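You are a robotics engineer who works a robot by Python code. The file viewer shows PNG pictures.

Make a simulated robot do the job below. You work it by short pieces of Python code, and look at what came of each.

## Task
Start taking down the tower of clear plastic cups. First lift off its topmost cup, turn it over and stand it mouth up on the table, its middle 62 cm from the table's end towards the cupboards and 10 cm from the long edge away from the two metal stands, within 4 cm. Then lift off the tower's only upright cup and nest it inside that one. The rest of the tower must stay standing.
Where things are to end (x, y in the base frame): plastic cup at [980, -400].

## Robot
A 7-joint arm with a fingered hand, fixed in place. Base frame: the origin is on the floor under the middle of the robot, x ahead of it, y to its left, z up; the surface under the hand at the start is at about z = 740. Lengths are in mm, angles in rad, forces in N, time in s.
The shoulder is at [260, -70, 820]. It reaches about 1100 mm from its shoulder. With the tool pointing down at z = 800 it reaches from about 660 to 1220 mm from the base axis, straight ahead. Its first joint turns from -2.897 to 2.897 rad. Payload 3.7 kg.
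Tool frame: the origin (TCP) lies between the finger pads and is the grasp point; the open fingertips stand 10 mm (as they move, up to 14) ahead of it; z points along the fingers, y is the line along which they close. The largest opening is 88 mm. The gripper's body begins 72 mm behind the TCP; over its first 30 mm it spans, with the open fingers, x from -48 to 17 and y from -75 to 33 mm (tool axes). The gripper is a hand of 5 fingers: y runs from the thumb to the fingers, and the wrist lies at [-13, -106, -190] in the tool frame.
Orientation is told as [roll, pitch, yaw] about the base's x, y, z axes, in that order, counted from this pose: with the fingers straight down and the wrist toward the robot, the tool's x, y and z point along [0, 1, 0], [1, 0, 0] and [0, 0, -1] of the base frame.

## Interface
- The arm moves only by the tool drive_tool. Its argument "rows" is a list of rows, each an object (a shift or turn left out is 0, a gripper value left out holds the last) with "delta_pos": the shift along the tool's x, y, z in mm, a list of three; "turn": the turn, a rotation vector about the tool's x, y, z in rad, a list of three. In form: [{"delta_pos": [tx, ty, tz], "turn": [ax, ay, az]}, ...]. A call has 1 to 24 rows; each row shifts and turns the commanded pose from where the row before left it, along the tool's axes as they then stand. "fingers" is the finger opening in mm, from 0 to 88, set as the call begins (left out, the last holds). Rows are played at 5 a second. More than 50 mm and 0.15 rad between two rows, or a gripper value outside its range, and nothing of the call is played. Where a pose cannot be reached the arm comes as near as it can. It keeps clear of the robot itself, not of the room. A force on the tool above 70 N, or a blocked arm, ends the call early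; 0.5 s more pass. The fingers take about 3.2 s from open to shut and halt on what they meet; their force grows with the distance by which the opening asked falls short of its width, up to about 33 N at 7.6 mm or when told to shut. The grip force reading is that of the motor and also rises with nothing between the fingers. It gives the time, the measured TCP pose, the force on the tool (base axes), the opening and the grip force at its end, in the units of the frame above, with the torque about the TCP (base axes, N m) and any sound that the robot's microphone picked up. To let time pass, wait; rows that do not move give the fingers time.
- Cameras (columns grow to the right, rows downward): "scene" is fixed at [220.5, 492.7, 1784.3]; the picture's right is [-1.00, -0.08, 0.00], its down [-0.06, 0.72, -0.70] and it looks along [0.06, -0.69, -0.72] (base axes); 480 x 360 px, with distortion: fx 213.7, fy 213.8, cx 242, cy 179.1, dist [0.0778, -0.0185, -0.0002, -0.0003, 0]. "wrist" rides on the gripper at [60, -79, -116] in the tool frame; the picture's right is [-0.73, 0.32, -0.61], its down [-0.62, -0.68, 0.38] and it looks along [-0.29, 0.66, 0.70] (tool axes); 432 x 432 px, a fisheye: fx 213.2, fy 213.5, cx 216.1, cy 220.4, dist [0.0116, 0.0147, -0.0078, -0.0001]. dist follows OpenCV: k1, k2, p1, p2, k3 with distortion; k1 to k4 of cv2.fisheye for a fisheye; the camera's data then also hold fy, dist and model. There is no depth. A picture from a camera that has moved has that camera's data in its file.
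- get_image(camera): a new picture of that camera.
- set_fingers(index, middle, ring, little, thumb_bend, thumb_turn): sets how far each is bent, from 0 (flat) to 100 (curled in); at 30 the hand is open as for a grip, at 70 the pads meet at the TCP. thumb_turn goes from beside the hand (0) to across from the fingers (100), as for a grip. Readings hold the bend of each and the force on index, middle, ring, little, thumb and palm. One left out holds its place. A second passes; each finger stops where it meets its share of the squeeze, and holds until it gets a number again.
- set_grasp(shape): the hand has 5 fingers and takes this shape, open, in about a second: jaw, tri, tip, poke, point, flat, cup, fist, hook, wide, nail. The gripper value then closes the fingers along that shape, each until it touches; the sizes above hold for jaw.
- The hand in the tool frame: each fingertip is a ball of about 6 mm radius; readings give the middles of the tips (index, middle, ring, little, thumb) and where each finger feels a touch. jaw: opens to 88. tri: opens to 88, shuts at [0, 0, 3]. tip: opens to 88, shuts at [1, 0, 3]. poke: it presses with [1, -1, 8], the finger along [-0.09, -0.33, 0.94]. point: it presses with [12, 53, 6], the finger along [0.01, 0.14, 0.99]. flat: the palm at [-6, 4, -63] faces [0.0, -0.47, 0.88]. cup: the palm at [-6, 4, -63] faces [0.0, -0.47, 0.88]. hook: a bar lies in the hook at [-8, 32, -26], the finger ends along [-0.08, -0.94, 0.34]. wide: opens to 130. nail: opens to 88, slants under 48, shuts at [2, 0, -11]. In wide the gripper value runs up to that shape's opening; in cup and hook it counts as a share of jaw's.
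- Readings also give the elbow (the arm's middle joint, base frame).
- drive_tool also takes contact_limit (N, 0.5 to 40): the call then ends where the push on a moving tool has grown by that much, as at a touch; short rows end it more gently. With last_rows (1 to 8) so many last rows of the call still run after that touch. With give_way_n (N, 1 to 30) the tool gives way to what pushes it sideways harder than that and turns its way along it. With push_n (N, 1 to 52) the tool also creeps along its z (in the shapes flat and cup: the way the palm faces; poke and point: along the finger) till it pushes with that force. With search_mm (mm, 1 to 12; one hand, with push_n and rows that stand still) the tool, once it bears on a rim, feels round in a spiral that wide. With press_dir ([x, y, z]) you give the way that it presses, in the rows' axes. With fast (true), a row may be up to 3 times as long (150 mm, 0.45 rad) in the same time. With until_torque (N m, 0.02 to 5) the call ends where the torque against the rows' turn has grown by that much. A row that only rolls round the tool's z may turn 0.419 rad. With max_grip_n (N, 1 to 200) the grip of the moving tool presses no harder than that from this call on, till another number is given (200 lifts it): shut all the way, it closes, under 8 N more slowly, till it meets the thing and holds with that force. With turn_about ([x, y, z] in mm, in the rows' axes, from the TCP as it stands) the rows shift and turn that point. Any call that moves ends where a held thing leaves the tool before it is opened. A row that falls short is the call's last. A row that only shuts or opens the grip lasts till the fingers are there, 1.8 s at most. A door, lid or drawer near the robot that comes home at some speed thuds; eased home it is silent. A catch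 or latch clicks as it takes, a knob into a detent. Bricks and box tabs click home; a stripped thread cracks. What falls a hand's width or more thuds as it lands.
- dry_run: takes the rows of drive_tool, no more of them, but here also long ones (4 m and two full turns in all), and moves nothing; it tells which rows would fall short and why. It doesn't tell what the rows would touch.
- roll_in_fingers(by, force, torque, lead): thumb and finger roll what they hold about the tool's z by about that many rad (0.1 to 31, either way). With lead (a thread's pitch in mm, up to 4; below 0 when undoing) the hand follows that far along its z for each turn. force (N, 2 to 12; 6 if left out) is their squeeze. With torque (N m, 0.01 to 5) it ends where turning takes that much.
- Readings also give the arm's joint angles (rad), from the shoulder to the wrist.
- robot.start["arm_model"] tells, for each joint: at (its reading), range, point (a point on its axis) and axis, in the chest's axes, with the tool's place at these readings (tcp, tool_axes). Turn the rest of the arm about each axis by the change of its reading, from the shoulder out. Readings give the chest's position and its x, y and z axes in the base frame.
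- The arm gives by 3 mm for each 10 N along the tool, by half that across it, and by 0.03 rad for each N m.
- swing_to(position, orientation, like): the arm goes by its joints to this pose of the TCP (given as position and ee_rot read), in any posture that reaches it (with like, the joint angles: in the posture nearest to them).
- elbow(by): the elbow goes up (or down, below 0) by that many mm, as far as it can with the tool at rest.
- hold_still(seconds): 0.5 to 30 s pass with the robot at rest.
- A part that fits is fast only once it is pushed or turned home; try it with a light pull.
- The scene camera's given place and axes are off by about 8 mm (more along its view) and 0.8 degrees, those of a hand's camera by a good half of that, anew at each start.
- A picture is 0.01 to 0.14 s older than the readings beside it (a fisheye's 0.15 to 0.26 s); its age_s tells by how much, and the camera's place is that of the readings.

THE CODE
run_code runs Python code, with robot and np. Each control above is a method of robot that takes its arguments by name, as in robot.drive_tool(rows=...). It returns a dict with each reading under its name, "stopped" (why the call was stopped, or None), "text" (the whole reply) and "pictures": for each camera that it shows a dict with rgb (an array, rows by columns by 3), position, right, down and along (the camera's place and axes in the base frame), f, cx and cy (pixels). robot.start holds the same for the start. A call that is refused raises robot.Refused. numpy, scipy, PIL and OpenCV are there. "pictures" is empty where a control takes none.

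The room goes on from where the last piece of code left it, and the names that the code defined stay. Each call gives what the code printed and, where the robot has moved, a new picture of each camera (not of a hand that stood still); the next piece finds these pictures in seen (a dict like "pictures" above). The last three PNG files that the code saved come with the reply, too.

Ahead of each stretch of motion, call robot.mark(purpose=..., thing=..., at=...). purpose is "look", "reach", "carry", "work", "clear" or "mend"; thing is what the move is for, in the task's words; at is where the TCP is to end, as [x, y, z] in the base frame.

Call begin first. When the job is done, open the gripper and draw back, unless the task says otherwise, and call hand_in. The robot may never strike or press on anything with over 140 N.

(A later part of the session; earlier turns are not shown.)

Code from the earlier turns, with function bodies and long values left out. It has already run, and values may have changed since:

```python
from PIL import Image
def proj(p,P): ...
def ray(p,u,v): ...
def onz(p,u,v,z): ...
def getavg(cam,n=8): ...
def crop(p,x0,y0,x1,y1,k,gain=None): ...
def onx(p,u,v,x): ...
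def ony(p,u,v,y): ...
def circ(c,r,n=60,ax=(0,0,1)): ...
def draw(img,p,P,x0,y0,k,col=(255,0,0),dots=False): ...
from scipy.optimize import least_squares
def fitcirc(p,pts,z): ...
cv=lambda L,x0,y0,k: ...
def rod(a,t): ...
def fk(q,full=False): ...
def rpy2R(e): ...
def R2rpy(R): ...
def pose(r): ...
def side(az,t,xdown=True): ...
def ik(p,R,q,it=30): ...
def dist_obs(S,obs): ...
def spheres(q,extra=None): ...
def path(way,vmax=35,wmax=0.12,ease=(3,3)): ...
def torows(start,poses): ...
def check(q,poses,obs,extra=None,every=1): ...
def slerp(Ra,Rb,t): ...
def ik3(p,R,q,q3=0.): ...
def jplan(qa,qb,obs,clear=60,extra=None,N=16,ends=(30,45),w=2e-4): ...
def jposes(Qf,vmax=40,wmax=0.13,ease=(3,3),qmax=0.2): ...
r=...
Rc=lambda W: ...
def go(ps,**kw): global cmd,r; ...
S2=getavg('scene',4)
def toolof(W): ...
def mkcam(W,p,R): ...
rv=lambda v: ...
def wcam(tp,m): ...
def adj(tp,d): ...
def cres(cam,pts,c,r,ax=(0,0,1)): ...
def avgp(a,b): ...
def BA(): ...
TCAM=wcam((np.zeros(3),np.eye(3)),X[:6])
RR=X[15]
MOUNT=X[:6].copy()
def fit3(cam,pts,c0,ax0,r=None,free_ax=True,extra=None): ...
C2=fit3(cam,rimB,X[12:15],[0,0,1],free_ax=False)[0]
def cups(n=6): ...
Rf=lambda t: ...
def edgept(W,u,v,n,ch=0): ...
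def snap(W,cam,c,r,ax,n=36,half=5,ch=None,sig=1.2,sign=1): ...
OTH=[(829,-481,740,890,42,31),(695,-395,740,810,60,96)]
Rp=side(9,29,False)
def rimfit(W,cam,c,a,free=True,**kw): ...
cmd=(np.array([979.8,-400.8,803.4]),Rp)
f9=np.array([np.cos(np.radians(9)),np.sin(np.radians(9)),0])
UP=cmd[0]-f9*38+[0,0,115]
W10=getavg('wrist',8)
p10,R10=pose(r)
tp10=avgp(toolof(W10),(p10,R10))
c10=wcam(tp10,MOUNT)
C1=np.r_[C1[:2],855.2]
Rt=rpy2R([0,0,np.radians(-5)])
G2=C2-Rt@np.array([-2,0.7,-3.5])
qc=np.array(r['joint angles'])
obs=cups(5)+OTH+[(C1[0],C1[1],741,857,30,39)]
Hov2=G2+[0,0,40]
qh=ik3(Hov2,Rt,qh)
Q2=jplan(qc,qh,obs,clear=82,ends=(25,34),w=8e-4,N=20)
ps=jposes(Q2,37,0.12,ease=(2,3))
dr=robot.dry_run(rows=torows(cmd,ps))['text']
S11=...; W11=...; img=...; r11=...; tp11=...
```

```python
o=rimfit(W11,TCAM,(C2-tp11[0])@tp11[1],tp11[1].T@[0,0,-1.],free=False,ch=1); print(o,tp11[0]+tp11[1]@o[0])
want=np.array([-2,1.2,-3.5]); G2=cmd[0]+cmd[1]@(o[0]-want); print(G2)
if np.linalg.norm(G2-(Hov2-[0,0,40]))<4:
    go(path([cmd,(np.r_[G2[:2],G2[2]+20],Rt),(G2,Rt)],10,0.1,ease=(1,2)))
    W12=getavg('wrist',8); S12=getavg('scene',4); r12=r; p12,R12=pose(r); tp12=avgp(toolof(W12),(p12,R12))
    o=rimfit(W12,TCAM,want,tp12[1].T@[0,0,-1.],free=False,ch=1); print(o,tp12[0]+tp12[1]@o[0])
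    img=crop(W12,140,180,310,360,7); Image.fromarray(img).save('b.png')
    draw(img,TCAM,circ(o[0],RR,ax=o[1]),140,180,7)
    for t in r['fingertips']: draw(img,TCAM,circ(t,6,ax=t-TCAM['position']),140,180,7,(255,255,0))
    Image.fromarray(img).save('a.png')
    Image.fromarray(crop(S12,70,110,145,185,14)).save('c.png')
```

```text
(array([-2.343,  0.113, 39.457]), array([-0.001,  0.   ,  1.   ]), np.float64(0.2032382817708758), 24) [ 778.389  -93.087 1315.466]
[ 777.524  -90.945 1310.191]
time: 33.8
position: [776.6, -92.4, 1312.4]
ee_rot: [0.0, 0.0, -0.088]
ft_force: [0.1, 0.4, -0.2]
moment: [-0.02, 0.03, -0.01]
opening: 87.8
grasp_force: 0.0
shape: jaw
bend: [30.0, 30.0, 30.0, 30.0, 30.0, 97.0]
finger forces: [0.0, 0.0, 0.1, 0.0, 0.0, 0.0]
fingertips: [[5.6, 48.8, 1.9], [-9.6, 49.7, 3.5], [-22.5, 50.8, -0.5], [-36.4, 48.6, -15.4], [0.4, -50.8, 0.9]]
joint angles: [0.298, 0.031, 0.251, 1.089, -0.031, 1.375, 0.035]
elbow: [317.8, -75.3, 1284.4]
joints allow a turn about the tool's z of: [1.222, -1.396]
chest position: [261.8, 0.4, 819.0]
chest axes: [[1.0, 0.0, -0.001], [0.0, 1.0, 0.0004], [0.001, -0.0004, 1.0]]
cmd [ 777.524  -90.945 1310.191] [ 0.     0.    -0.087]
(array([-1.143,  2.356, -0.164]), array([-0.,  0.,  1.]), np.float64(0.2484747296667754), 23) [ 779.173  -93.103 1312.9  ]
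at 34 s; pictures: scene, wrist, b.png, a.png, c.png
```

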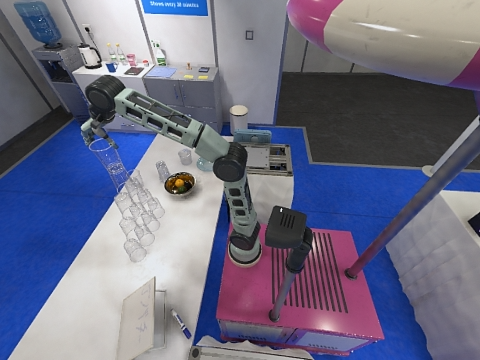

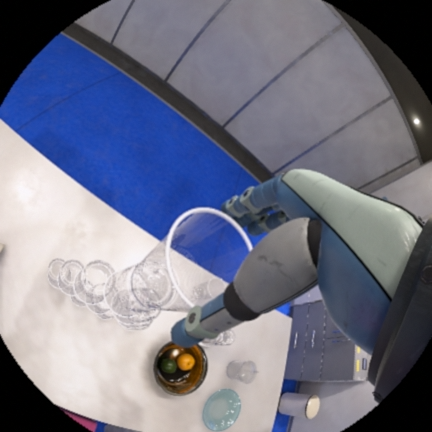

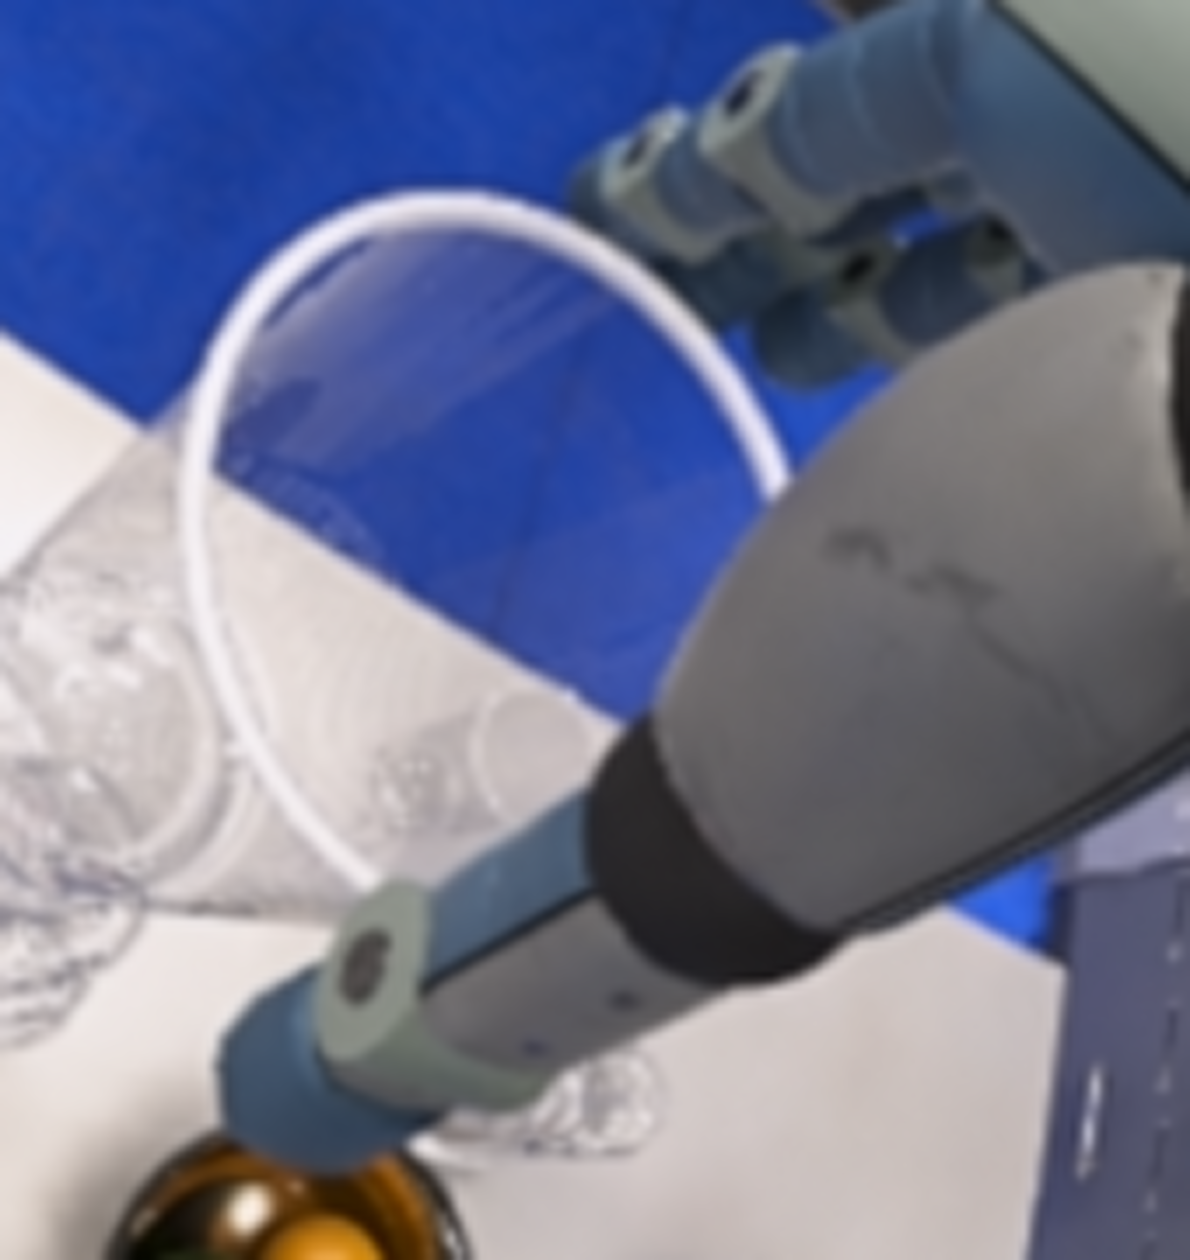

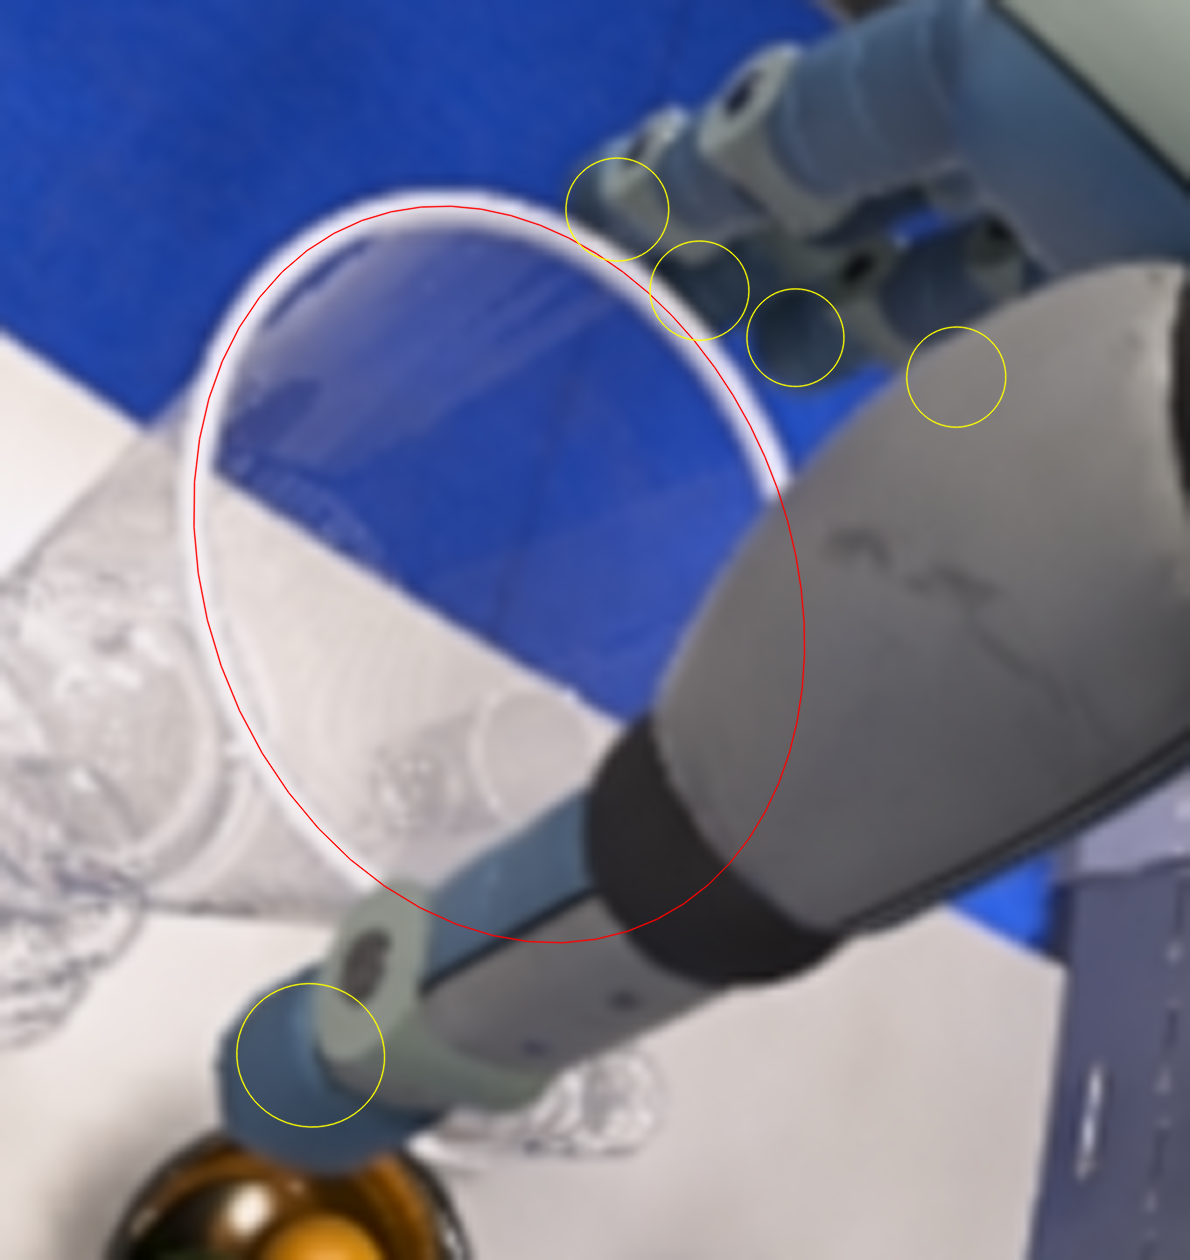

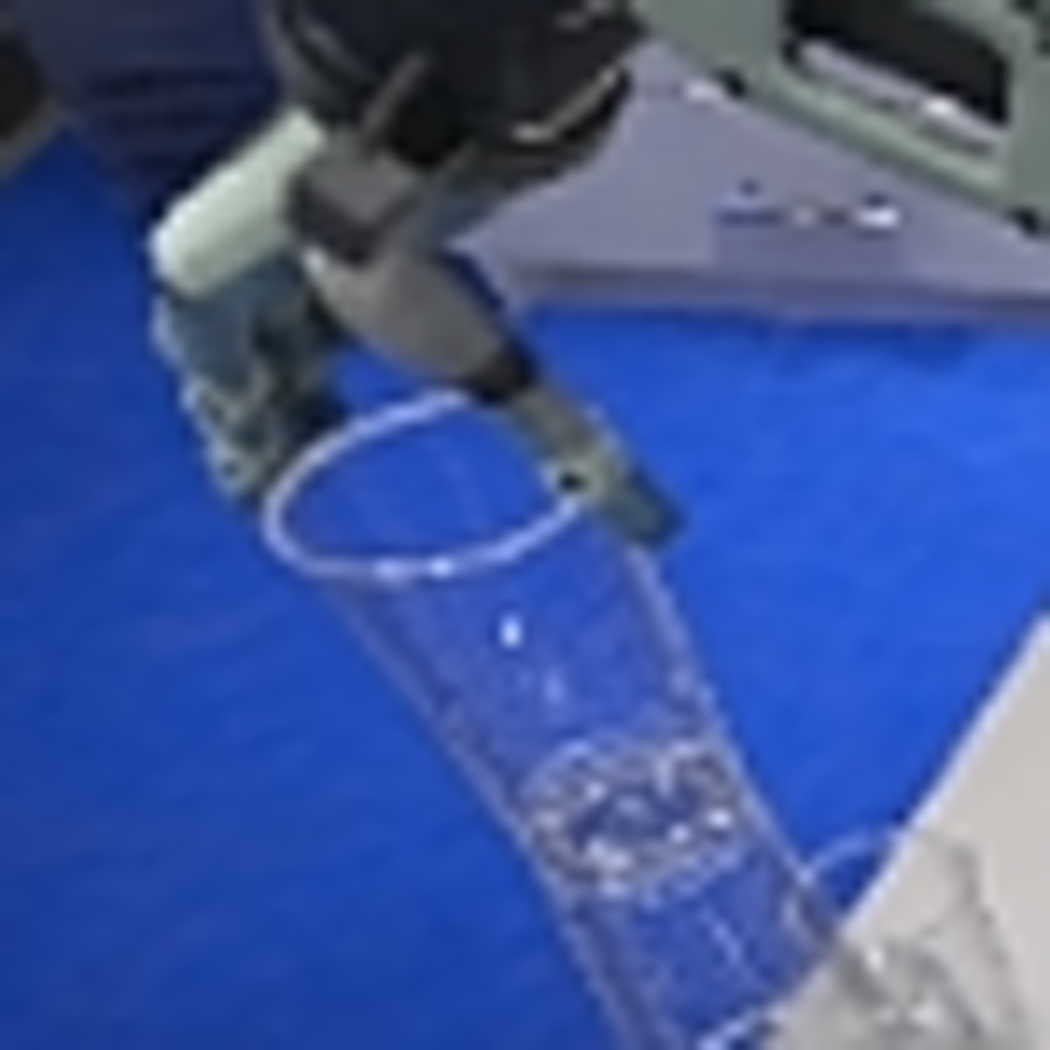

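```python
m11=cv([(300,838),(230,805),(160,740),(112,660),(88,560),(92,480),(122,410),(175,350),(235,317),(300,305),(380,322),(450,368),(505,432),(545,515),(562,600),(558,660)],130,180,6)
m12=cv([(365,878),(300,815),(245,735),(208,640),(193,530),(200,430),(228,340),(280,268),(350,222),(440,205),(530,220),(610,262),(680,328),(740,410),(775,480)],140,180,7)
print(fit3(TCAM,m11,[-2,0,39],[0,0,1.],free_ax=False),fit3(TCAM,m12,want,[0,0,1.],free_ax=False),fit3(TCAM,m12,want,[0,0,1.]),sep='\n')
dT=(G2-Hov2)@Rt; print(dT,(tp12[0]-tp11[0])@Rt,(fk(r12['joint angles'])[0]-fk(r11['joint angles'])[0])@Rt)
sol=least_squares(lambda x:np.r_[cres(TCAM,m12,x[:3],x[3])/.4,cres(TCAM,m11,x[:3]+dT+x[4:],x[3])/.4,x[4:]/.7],np.r_[want,37,0,0,0],x_scale='jac'); print(sol.x,2*sol.cost)
Image.fromarray(np.hstack([crop(S11,80,125,140,215,10),crop(S12,80,125,140,215,10)])).save('c.png')
```

```text
(array([-2.051, -0.556, 38.358]), array([0., 0., 1.]), np.float64(0.3007726886712602))
(array([-0.788,  1.717, -0.775]), array([0., 0., 1.]), np.float64(0.19590191865177176))
(array([-0.515,  0.983, -1.802]), array([ 0.008, -0.011,  1.   ]), np.float64(0.1629388478913968))
[-0.343 -1.087 42.957] [-1.105 -1.473 42.189] [-1.722 -1.002 41.937]
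[-5.86   7.994  8.322 40.523 -1.017 -1.063 -0.086] 19.469346414268895
at 34 s; pictures: c.png
```

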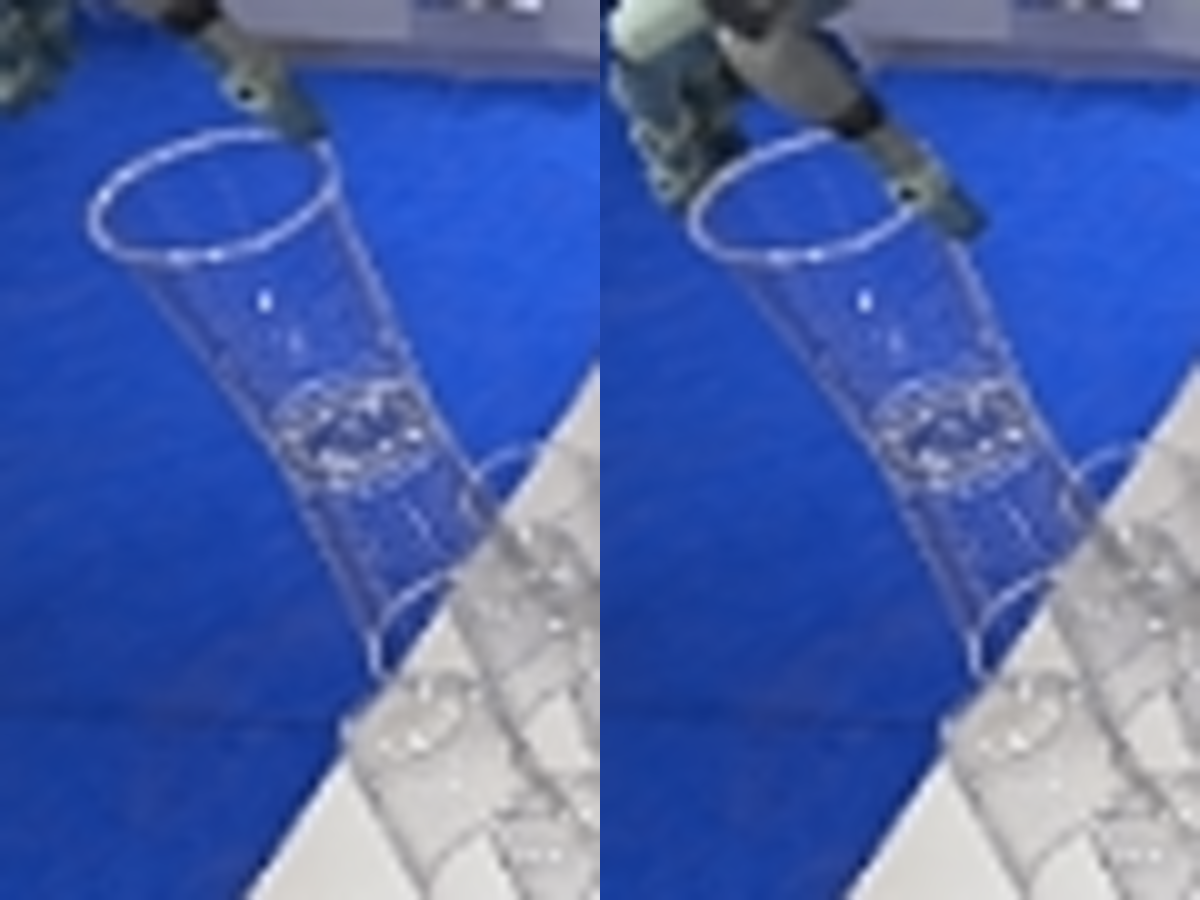

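```python
G2=cmd[0]+Rt@np.array([0.7,0.8,2.0])
go([(G2,Rt)]*8,fingers=66,max_grip_n=3)
W13=getavg('wrist',8); S13=getavg('scene',4); r13=r; p13,R13=pose(r); tp13=avgp(toolof(W13),(p13,R13))
o=rimfit(W13,TCAM,want,[0,0,1.],free=False,ch=1); print(o,tp13[0]+tp13[1]@o[0]); print(rimfit(W13,TCAM,want,[0,0,1.],ch=1))
img=crop(W13,120,180,310,360,6); Image.fromarray(img).save('b.png')
Image.fromarray(np.hstack([crop(S12,80,125,140,215,10),crop(S13,80,125,140,215,10)])).save('c.png')
```

```text
time: 35.4
position: [775.8, -89.1, 1309.6]
ee_rot: [0.0, -0.002, -0.088]
ft_force: [-0.2, 0.1, 0.8]
mean force: [-0.02, 0.14, 0.64]
moment: [0.02, -0.01, 0.03]
opening: 73.4
grasp_force: 3.1
shape: jaw
bend: [35.0, 37.0, 41.0, 42.0, 37.0, 98.0]
finger forces: [1.9, 0.1, 0.0, 0.1, 1.8, 0.0]
fingertips: [[5.6, 44.1, 4.2], [-9.3, 42.2, 2.9], [-22.7, 38.2, 1.0], [-35.0, 39.0, -12.4], [0.2, -41.5, 3.5]]
touch: [[5.1, 37.3, -6.2], -, -, -, [0.5, -37.0, -6.9]]
joint angles: [0.297, 0.026, 0.253, 1.103, -0.031, 1.367, 0.037]
elbow: [313.4, -77.3, 1285.1]
joints allow a turn about the tool's z of: [1.222, -1.396]
chest position: [261.8, 0.4, 819.0]
chest axes: [[1.0, 0.0, -0.001], [0.0, 1.0, 0.0003], [0.001, -0.0003, 1.0]]
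cmd [ 778.382  -90.317 1308.191] [ 0.     0.    -0.087]
(array([-2.864,  2.568, -4.204]), array([0., 0., 1.]), np.float64(0.2310231613952091), 22) [ 779.119  -92.595 1314.77 ]
(array([-2.413,  1.418, -6.032]), array([-0.015, -0.024,  1.   ]), np.float64(0.11522423842539116), 22)
at 35 s; pictures: scene, wrist, b.png, c.png
```

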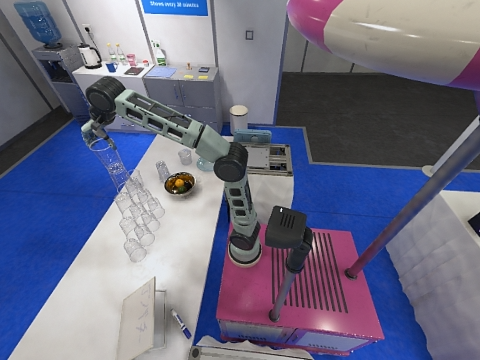

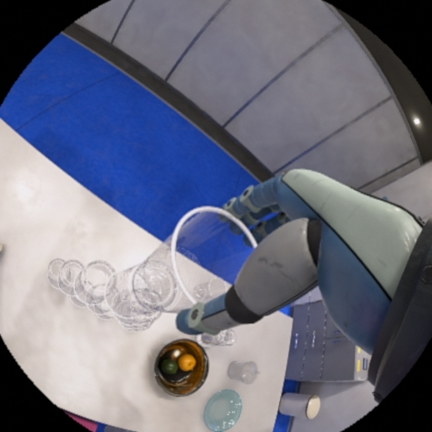

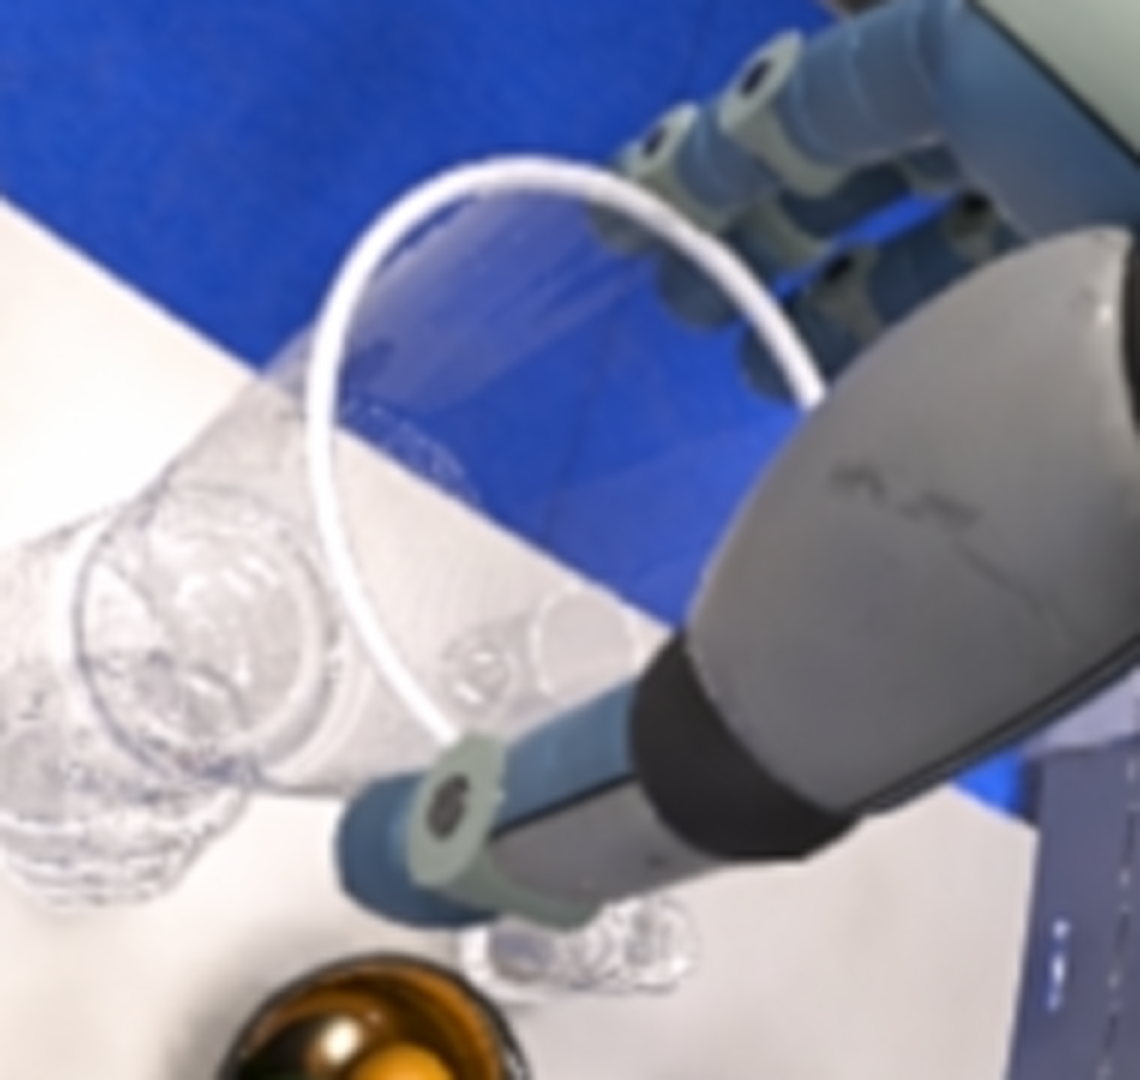

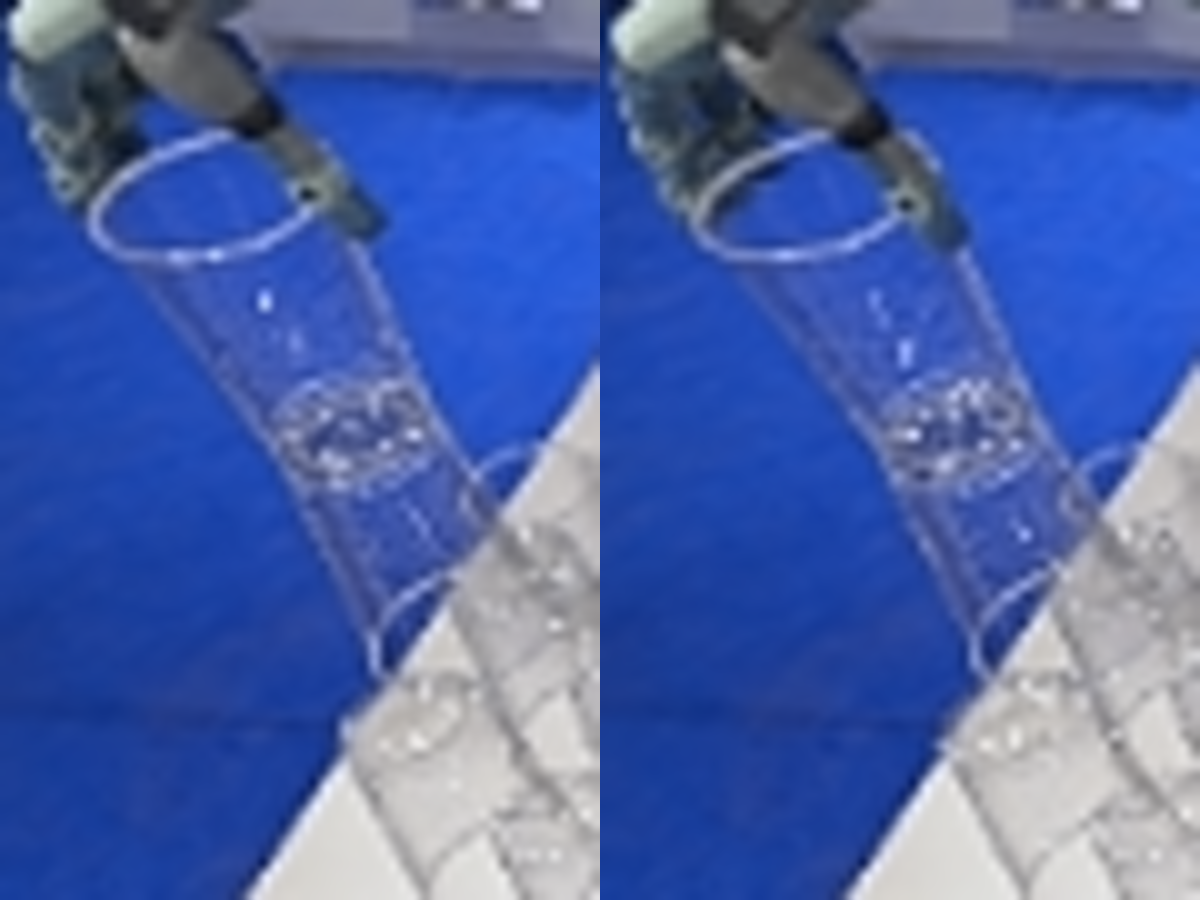

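```python
robot.mark(purpose='carry',thing="the tower's upright cup",at=[979,-400,870])
go(path([cmd,(G2+[0,0,26],Rt)],10,0.1,ease=(2,1)))
W14=getavg('wrist',8); S14=getavg('scene',4); r14=r; p14,R14=pose(r); tp14=avgp(toolof(W14),(p14,R14))
o=rimfit(W14,TCAM,[-2.4,1.4,-6],[0,0,1.],ch=1); print(o,tp14[0]+tp14[1]@o[0])
img=crop(W14,110,190,290,350,7); Image.fromarray(crop(W14,110,190,290,350,7,(150,255))).save('b.png')
draw(img,TCAM,circ(o[0],RR,ax=o[1]),110,190,7);draw(img,TCAM,circ(o[0]+o[1]*113,27,ax=o[1]),110,190,7); Image.fromarray(img).save('a.png')
Image.fromarray(np.hstack([crop(S2,65,90,175,270,6),crop(S14,65,90,175,270,6)])).save('c.png')
```

```text
time: 36.9
position: [778.0, -89.7, 1336.0]
ee_rot: [0.0, 0.0, -0.088]
ft_force: [-0.3, 0.4, 0.6]
moment: [0.0, 0.0, 0.0]
opening: 74.3
grasp_force: 3.2
shape: jaw
bend: [37.0, 37.0, 41.0, 42.0, 36.0, 98.0]
finger forces: [1.9, 0.0, 0.0, 0.0, 1.9, 0.0]
fingertips: [[3.8, 43.5, 2.8], [-9.3, 42.2, 2.9], [-22.7, 38.2, 1.0], [-35.0, 39.0, -12.4], [0.5, -42.2, 2.6]]
touch: [[3.8, 38.2, -6.8], -, -, -, [1.5, -36.3, -7.0]]
joint angles: [0.283, 0.072, 0.258, 0.976, -0.052, 1.45, 0.045]
elbow: [333.0, -77.3, 1282.1]
joints allow a turn about the tool's z of: [1.222, -1.222]
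chest position: [261.8, 0.4, 819.0]
chest axes: [[1.0, 0.0, -0.001], [0.0, 1.0, 0.0003], [0.001, -0.0003, 1.0]]
cmd [ 778.382  -90.317 1334.191] [ 0.     0.    -0.087]
(array([-3.006,  3.52 , -3.487]), array([0.003, 0.01 , 1.   ]), np.float64(0.13841419526308796), 24) [ 781.57   -93.445 1339.909]
at 37 s; pictures: scene, wrist, b.png, a.png, c.png
```

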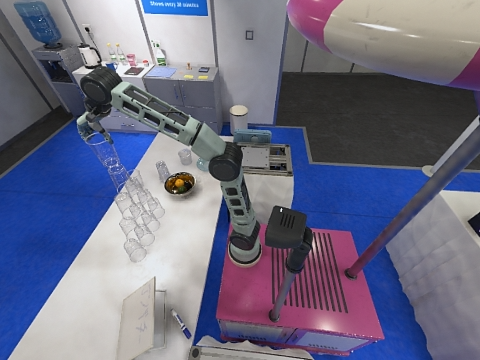

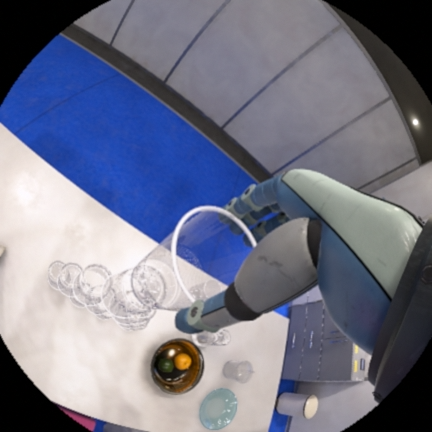

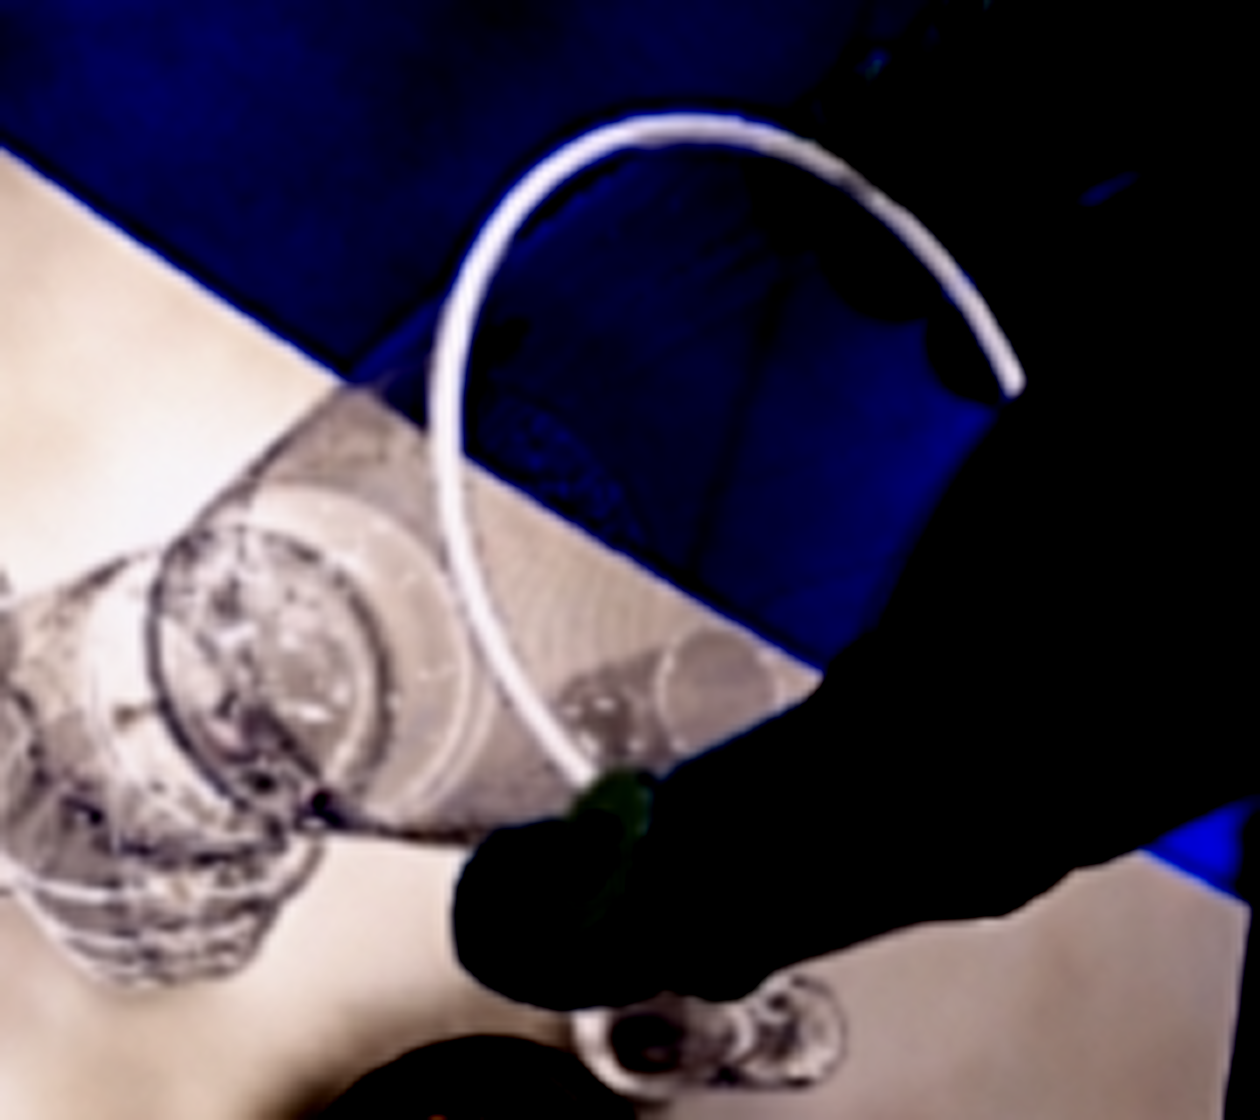

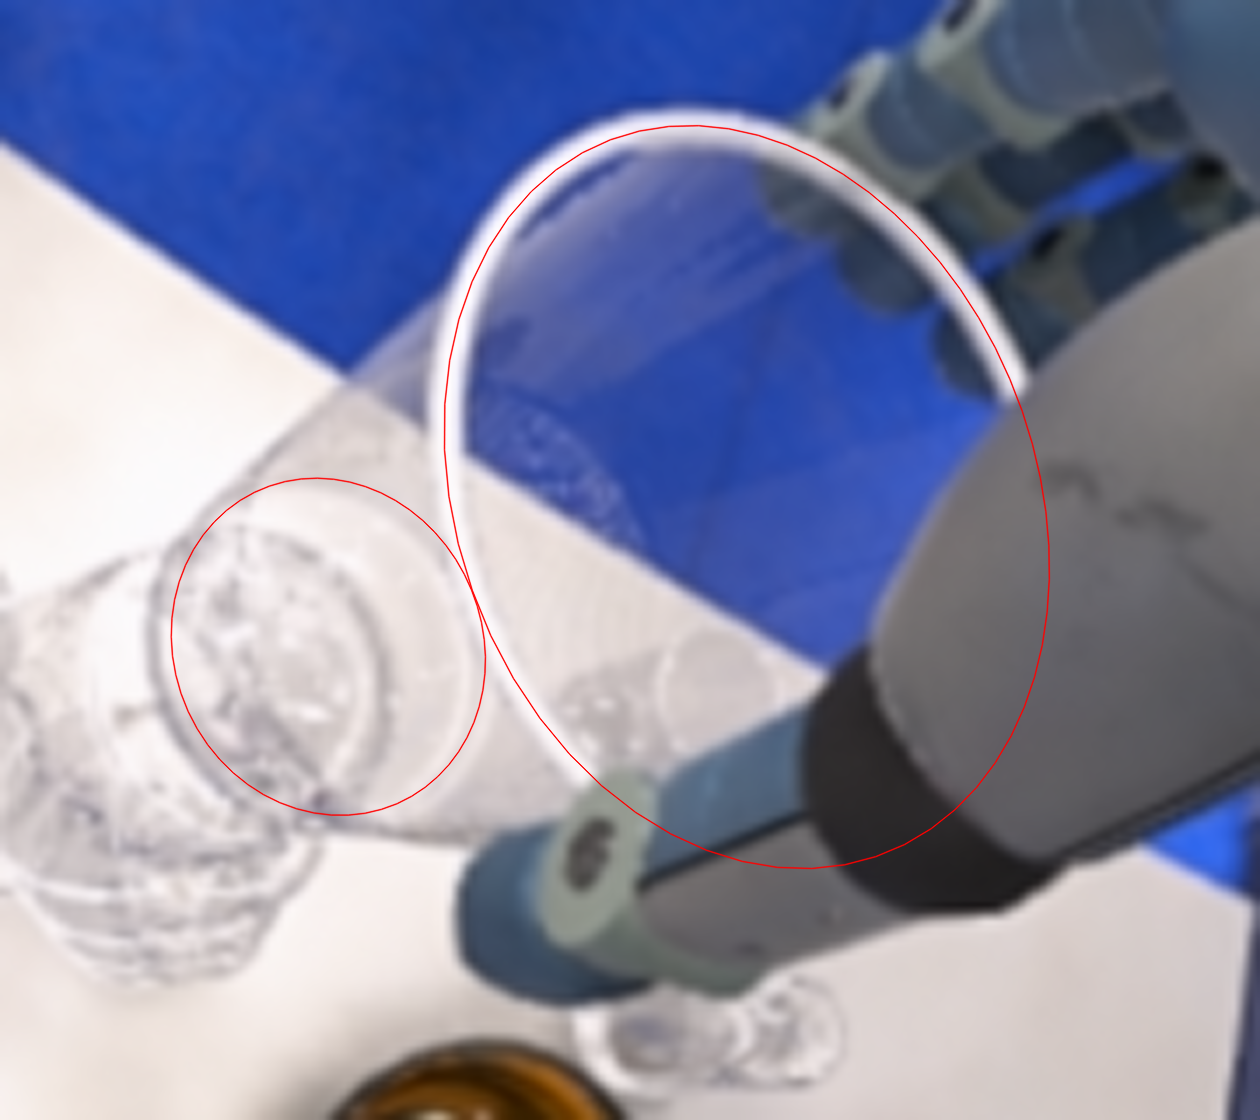

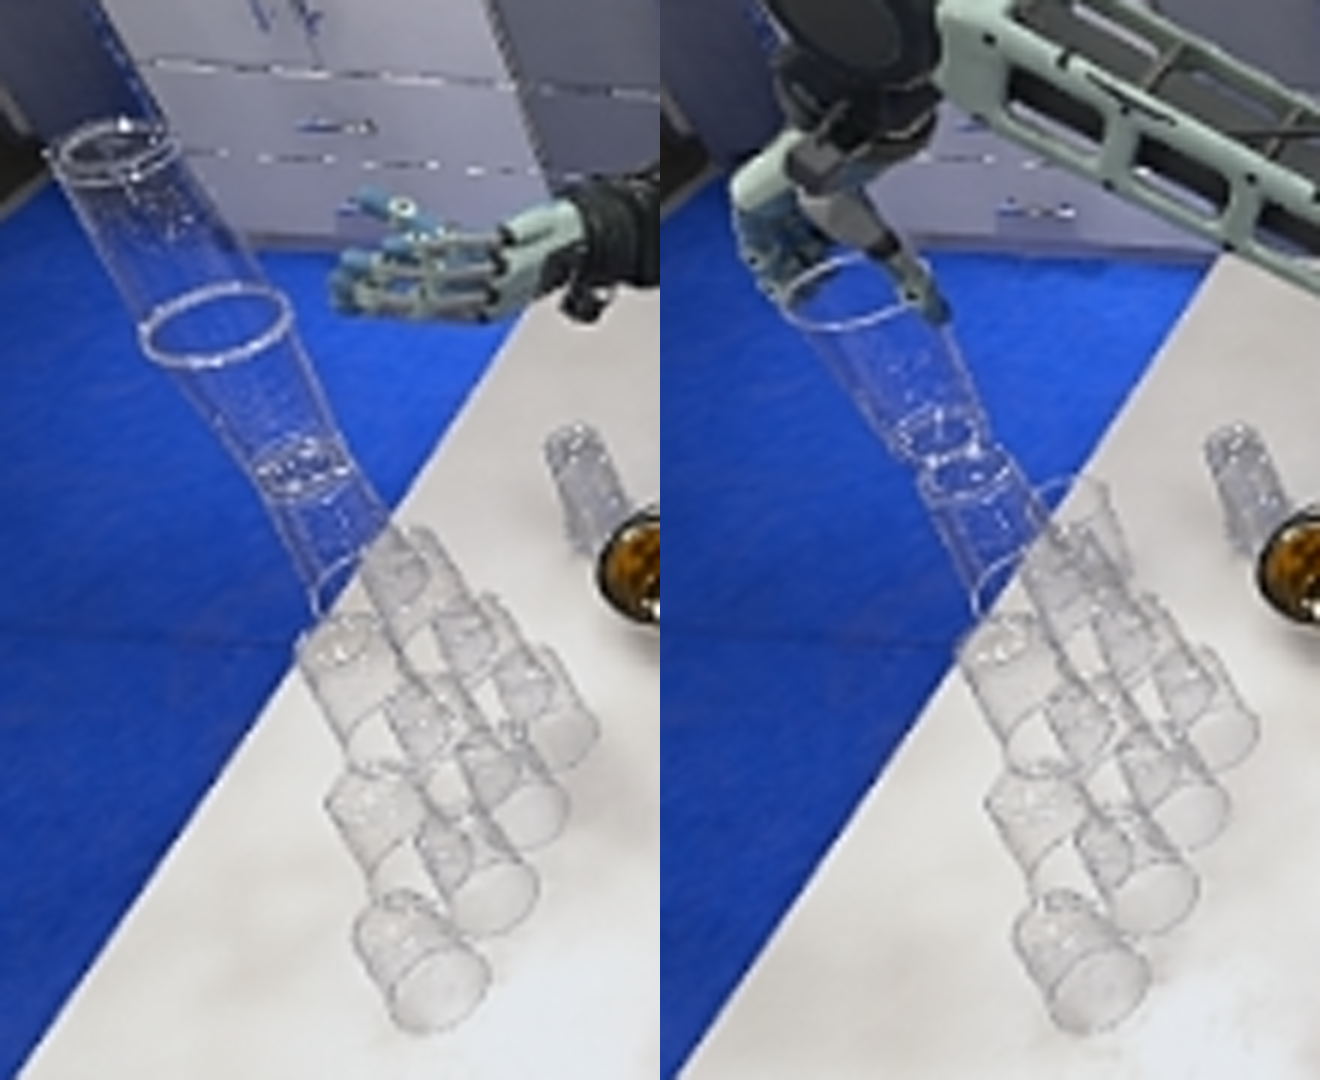

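```python
c2T=np.array([-2,1.5,-5.5])
N2=C1-Rt@c2T; N2[0]+=0.8
Hov3=np.r_[N2[:2],981.]
CUPS2=np.array([np.r_[c2T+[0,0,h],rr] for h,rr in ((20,42),(55,36),(90,36))])
obs=cups(4)+OTH
ps=path([cmd,(np.array([835,-190,1325.]),Rt),(np.array([935,-345,1190.]),Rt),(Hov3+[-3,4,70],Rt),(Hov3,Rt)],32,0.1,ease=(3,4)); print(len(ps))
qc=np.array(r['joint angles']); check(qc,ps+[(np.r_[N2[:2],868],Rt)],obs,CUPS2,every=2)
q=qc; md=[]
for P_,R_ in ps:
    q=ik(P_,R_,q); S,A=spheres(q); md.append(dist_obs(np.r_[S,A],obs)[0])
dr=robot.dry_run(rows=torows(cmd,ps))['text']; print(dr,min(md))
if 'every row' in dr and min(md)>50:
    go(ps)
    W15=getavg('wrist',8); S15=getavg('scene',4); r15=r; p15,R15=pose(r); tp15=avgp(toolof(W15),(p15,R15)); c15=wcam(tp15,MOUNT)
    o=rimfit(W15,TCAM,[-2.4,1.4,-6],[0,0,1.],ch=1); print(o,tp15[0]+tp15[1]@o[0])
    img=crop(W15,95,190,275,350,7); Image.fromarray(crop(W15,100,240,200,330,12,(150,255))).save('b.png')
    draw(img,c15,circ(C1,RR),95,190,7);draw(img,TCAM,circ(c2T+[0,0,113],27),95,190,7,(0,160,0)); Image.fromarray(img).save('a.png')
    Image.fromarray(crop(S15,95,130,165,200,14)).save('c.png')
```

```text
22
0 [ 782.  -97. 1334.] [ 0.29  0.08  0.25  0.97 -0.04  1.45  0.03] wr [ 676. -100. 1524.] el [ 339.  -82. 1281.] (11.2, 28, 9) (269.3, 5, 9) zmin 1214
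2 [ 801. -131. 1334.] [ 0.33  0.14  0.23  0.9  -0.02  1.46 -0.03] wr [ 695. -134. 1523.] el [ 363.  -94. 1276.] (13.9, 28, 9) (259.0, 5, 9) zmin 1213
4 [ 832. -184. 1327.] [ 0.38  0.24  0.21  0.78  0.02  1.48 -0.1 ] wr [ 725. -187. 1516.] el [ 403. -117. 1263.] (52.9, 28, 9) (239.8, 3, 9) zmin 1206
6 [ 861. -234. 1306.] [ 0.43  0.33  0.2   0.71  0.05  1.47 -0.17] wr [ 755. -238. 1496.] el [ 435. -141. 1248.] (103.1, 28, 9) (218.2, 3, 9) zmin 1185
8 [ 889. -279. 1273.] [ 0.48  0.39  0.19  0.7   0.07  1.42 -0.23] wr [ 783. -282. 1463.] el [ 456. -162. 1235.] (151.8, 28, 7) (200.7, 3, 9) zmin 1152
10 [ 915. -317. 1231.] [ 0.52  0.44  0.19  0.74  0.09  1.34 -0.28] wr [ 808. -320. 1421.] el [ 470. -181. 1224.] (176.6, 28, 7) (186.9, 2, 9) zmin 1111
12 [ 938. -349. 1184.] [ 0.56  0.48  0.2   0.8   0.11  1.25 -0.32] wr [ 831. -352. 1373.] el [ 481. -196. 1213.] (179.2, 24, 9) (177.2, 2, 9) zmin 1063
14 [ 958. -374. 1131.] [ 0.58  0.52  0.2   0.87  0.12  1.15 -0.36] wr [ 851. -377. 1321.] el [ 490. -209. 1203.] (171.4, 28, 10) (171.3, 2, 9) zmin 1010
16 [ 973. -391. 1073.] [ 0.6   0.55  0.21  0.97  0.13  1.03 -0.4 ] wr [ 866. -394. 1263.] el [ 495. -219. 1197.] (134.0, 28, 10) (168.9, 2, 9) zmin 953
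18 [ 978. -398. 1018.] [ 0.62  0.56  0.21  1.09  0.15  0.9  -0.44] wr [ 871. -401. 1208.] el [ 495. -225. 1194.] (110.6, 28, 10) (168.7, 2, 9) zmin 898
20 [ 979. -399.  987.] [ 0.63  0.56  0.22  1.16  0.15  0.83 -0.46] wr [ 872. -402. 1177.] el [ 495. -227. 1193.] (104.6, 28, 10) (168.7, 3, 7) zmin 867
22 [ 979. -399.  868.] [ 0.65  0.61  0.25  1.37  0.18  0.58 -0.53] wr [ 872. -402. 1058.] el [ 507. -244. 1178.] (91.3, 4, 10) (131.9, 8, 10) zmin 747
every row is in reach
fingertips at the last pose, as now bent (base frame): [[1021.0, -399.0, 980.0], [1019.0, -411.0, 980.0], [1014.0, -425.0, 982.0], [1014.0, -438.0, 995.0], [936.0, -394.0, 980.0]] 122.9
time: 42.3
position: [978.4, -399.2, 982.9]
ee_rot: [0.002, 0.0, -0.088]
ft_force: [0.3, 0.2, -0.2]
moment: [0.02, -0.01, -0.01]
opening: 70.0
grasp_force: 2.9
shape: jaw
bend: [38.0, 38.0, 42.0, 43.0, 39.0, 98.0]
finger forces: [2.4, 0.0, 0.1, 0.0, 2.3, 0.0]
fingertips: [[5.4, 40.6, 3.9], [-9.6, 41.3, 2.7], [-23.1, 37.6, 0.0], [-36.2, 37.8, -10.9], [-0.2, -41.1, 1.7]]
touch: [[4.9, 38.0, -6.8], -, -, -, [-0.1, -37.4, -7.8]]
joint angles: [0.682, 0.565, 0.316, 1.173, 0.079, 0.817, -0.412]
elbow: [484.9, -239.5, 1193.4]
joints allow a turn about the tool's z of: [2.094, -1.222]
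chest position: [262.0, -0.1, 818.9]
chest axes: [[1.0, 0.0, -0.0012], [0.0, 1.0, 0.001], [0.0012, -0.001, 1.0]]
cmd [ 978.747 -398.798  981.   ] [ 0.     0.    -0.087]
(array([-2.842,  1.877, -5.433]), array([ 0.016, -0.038,  0.999]), np.float64(0.09638657804322566), 22) [ 980.479 -402.826  988.894]
at 42 s; pictures: scene, wrist, b.png, a.png, c.png
```

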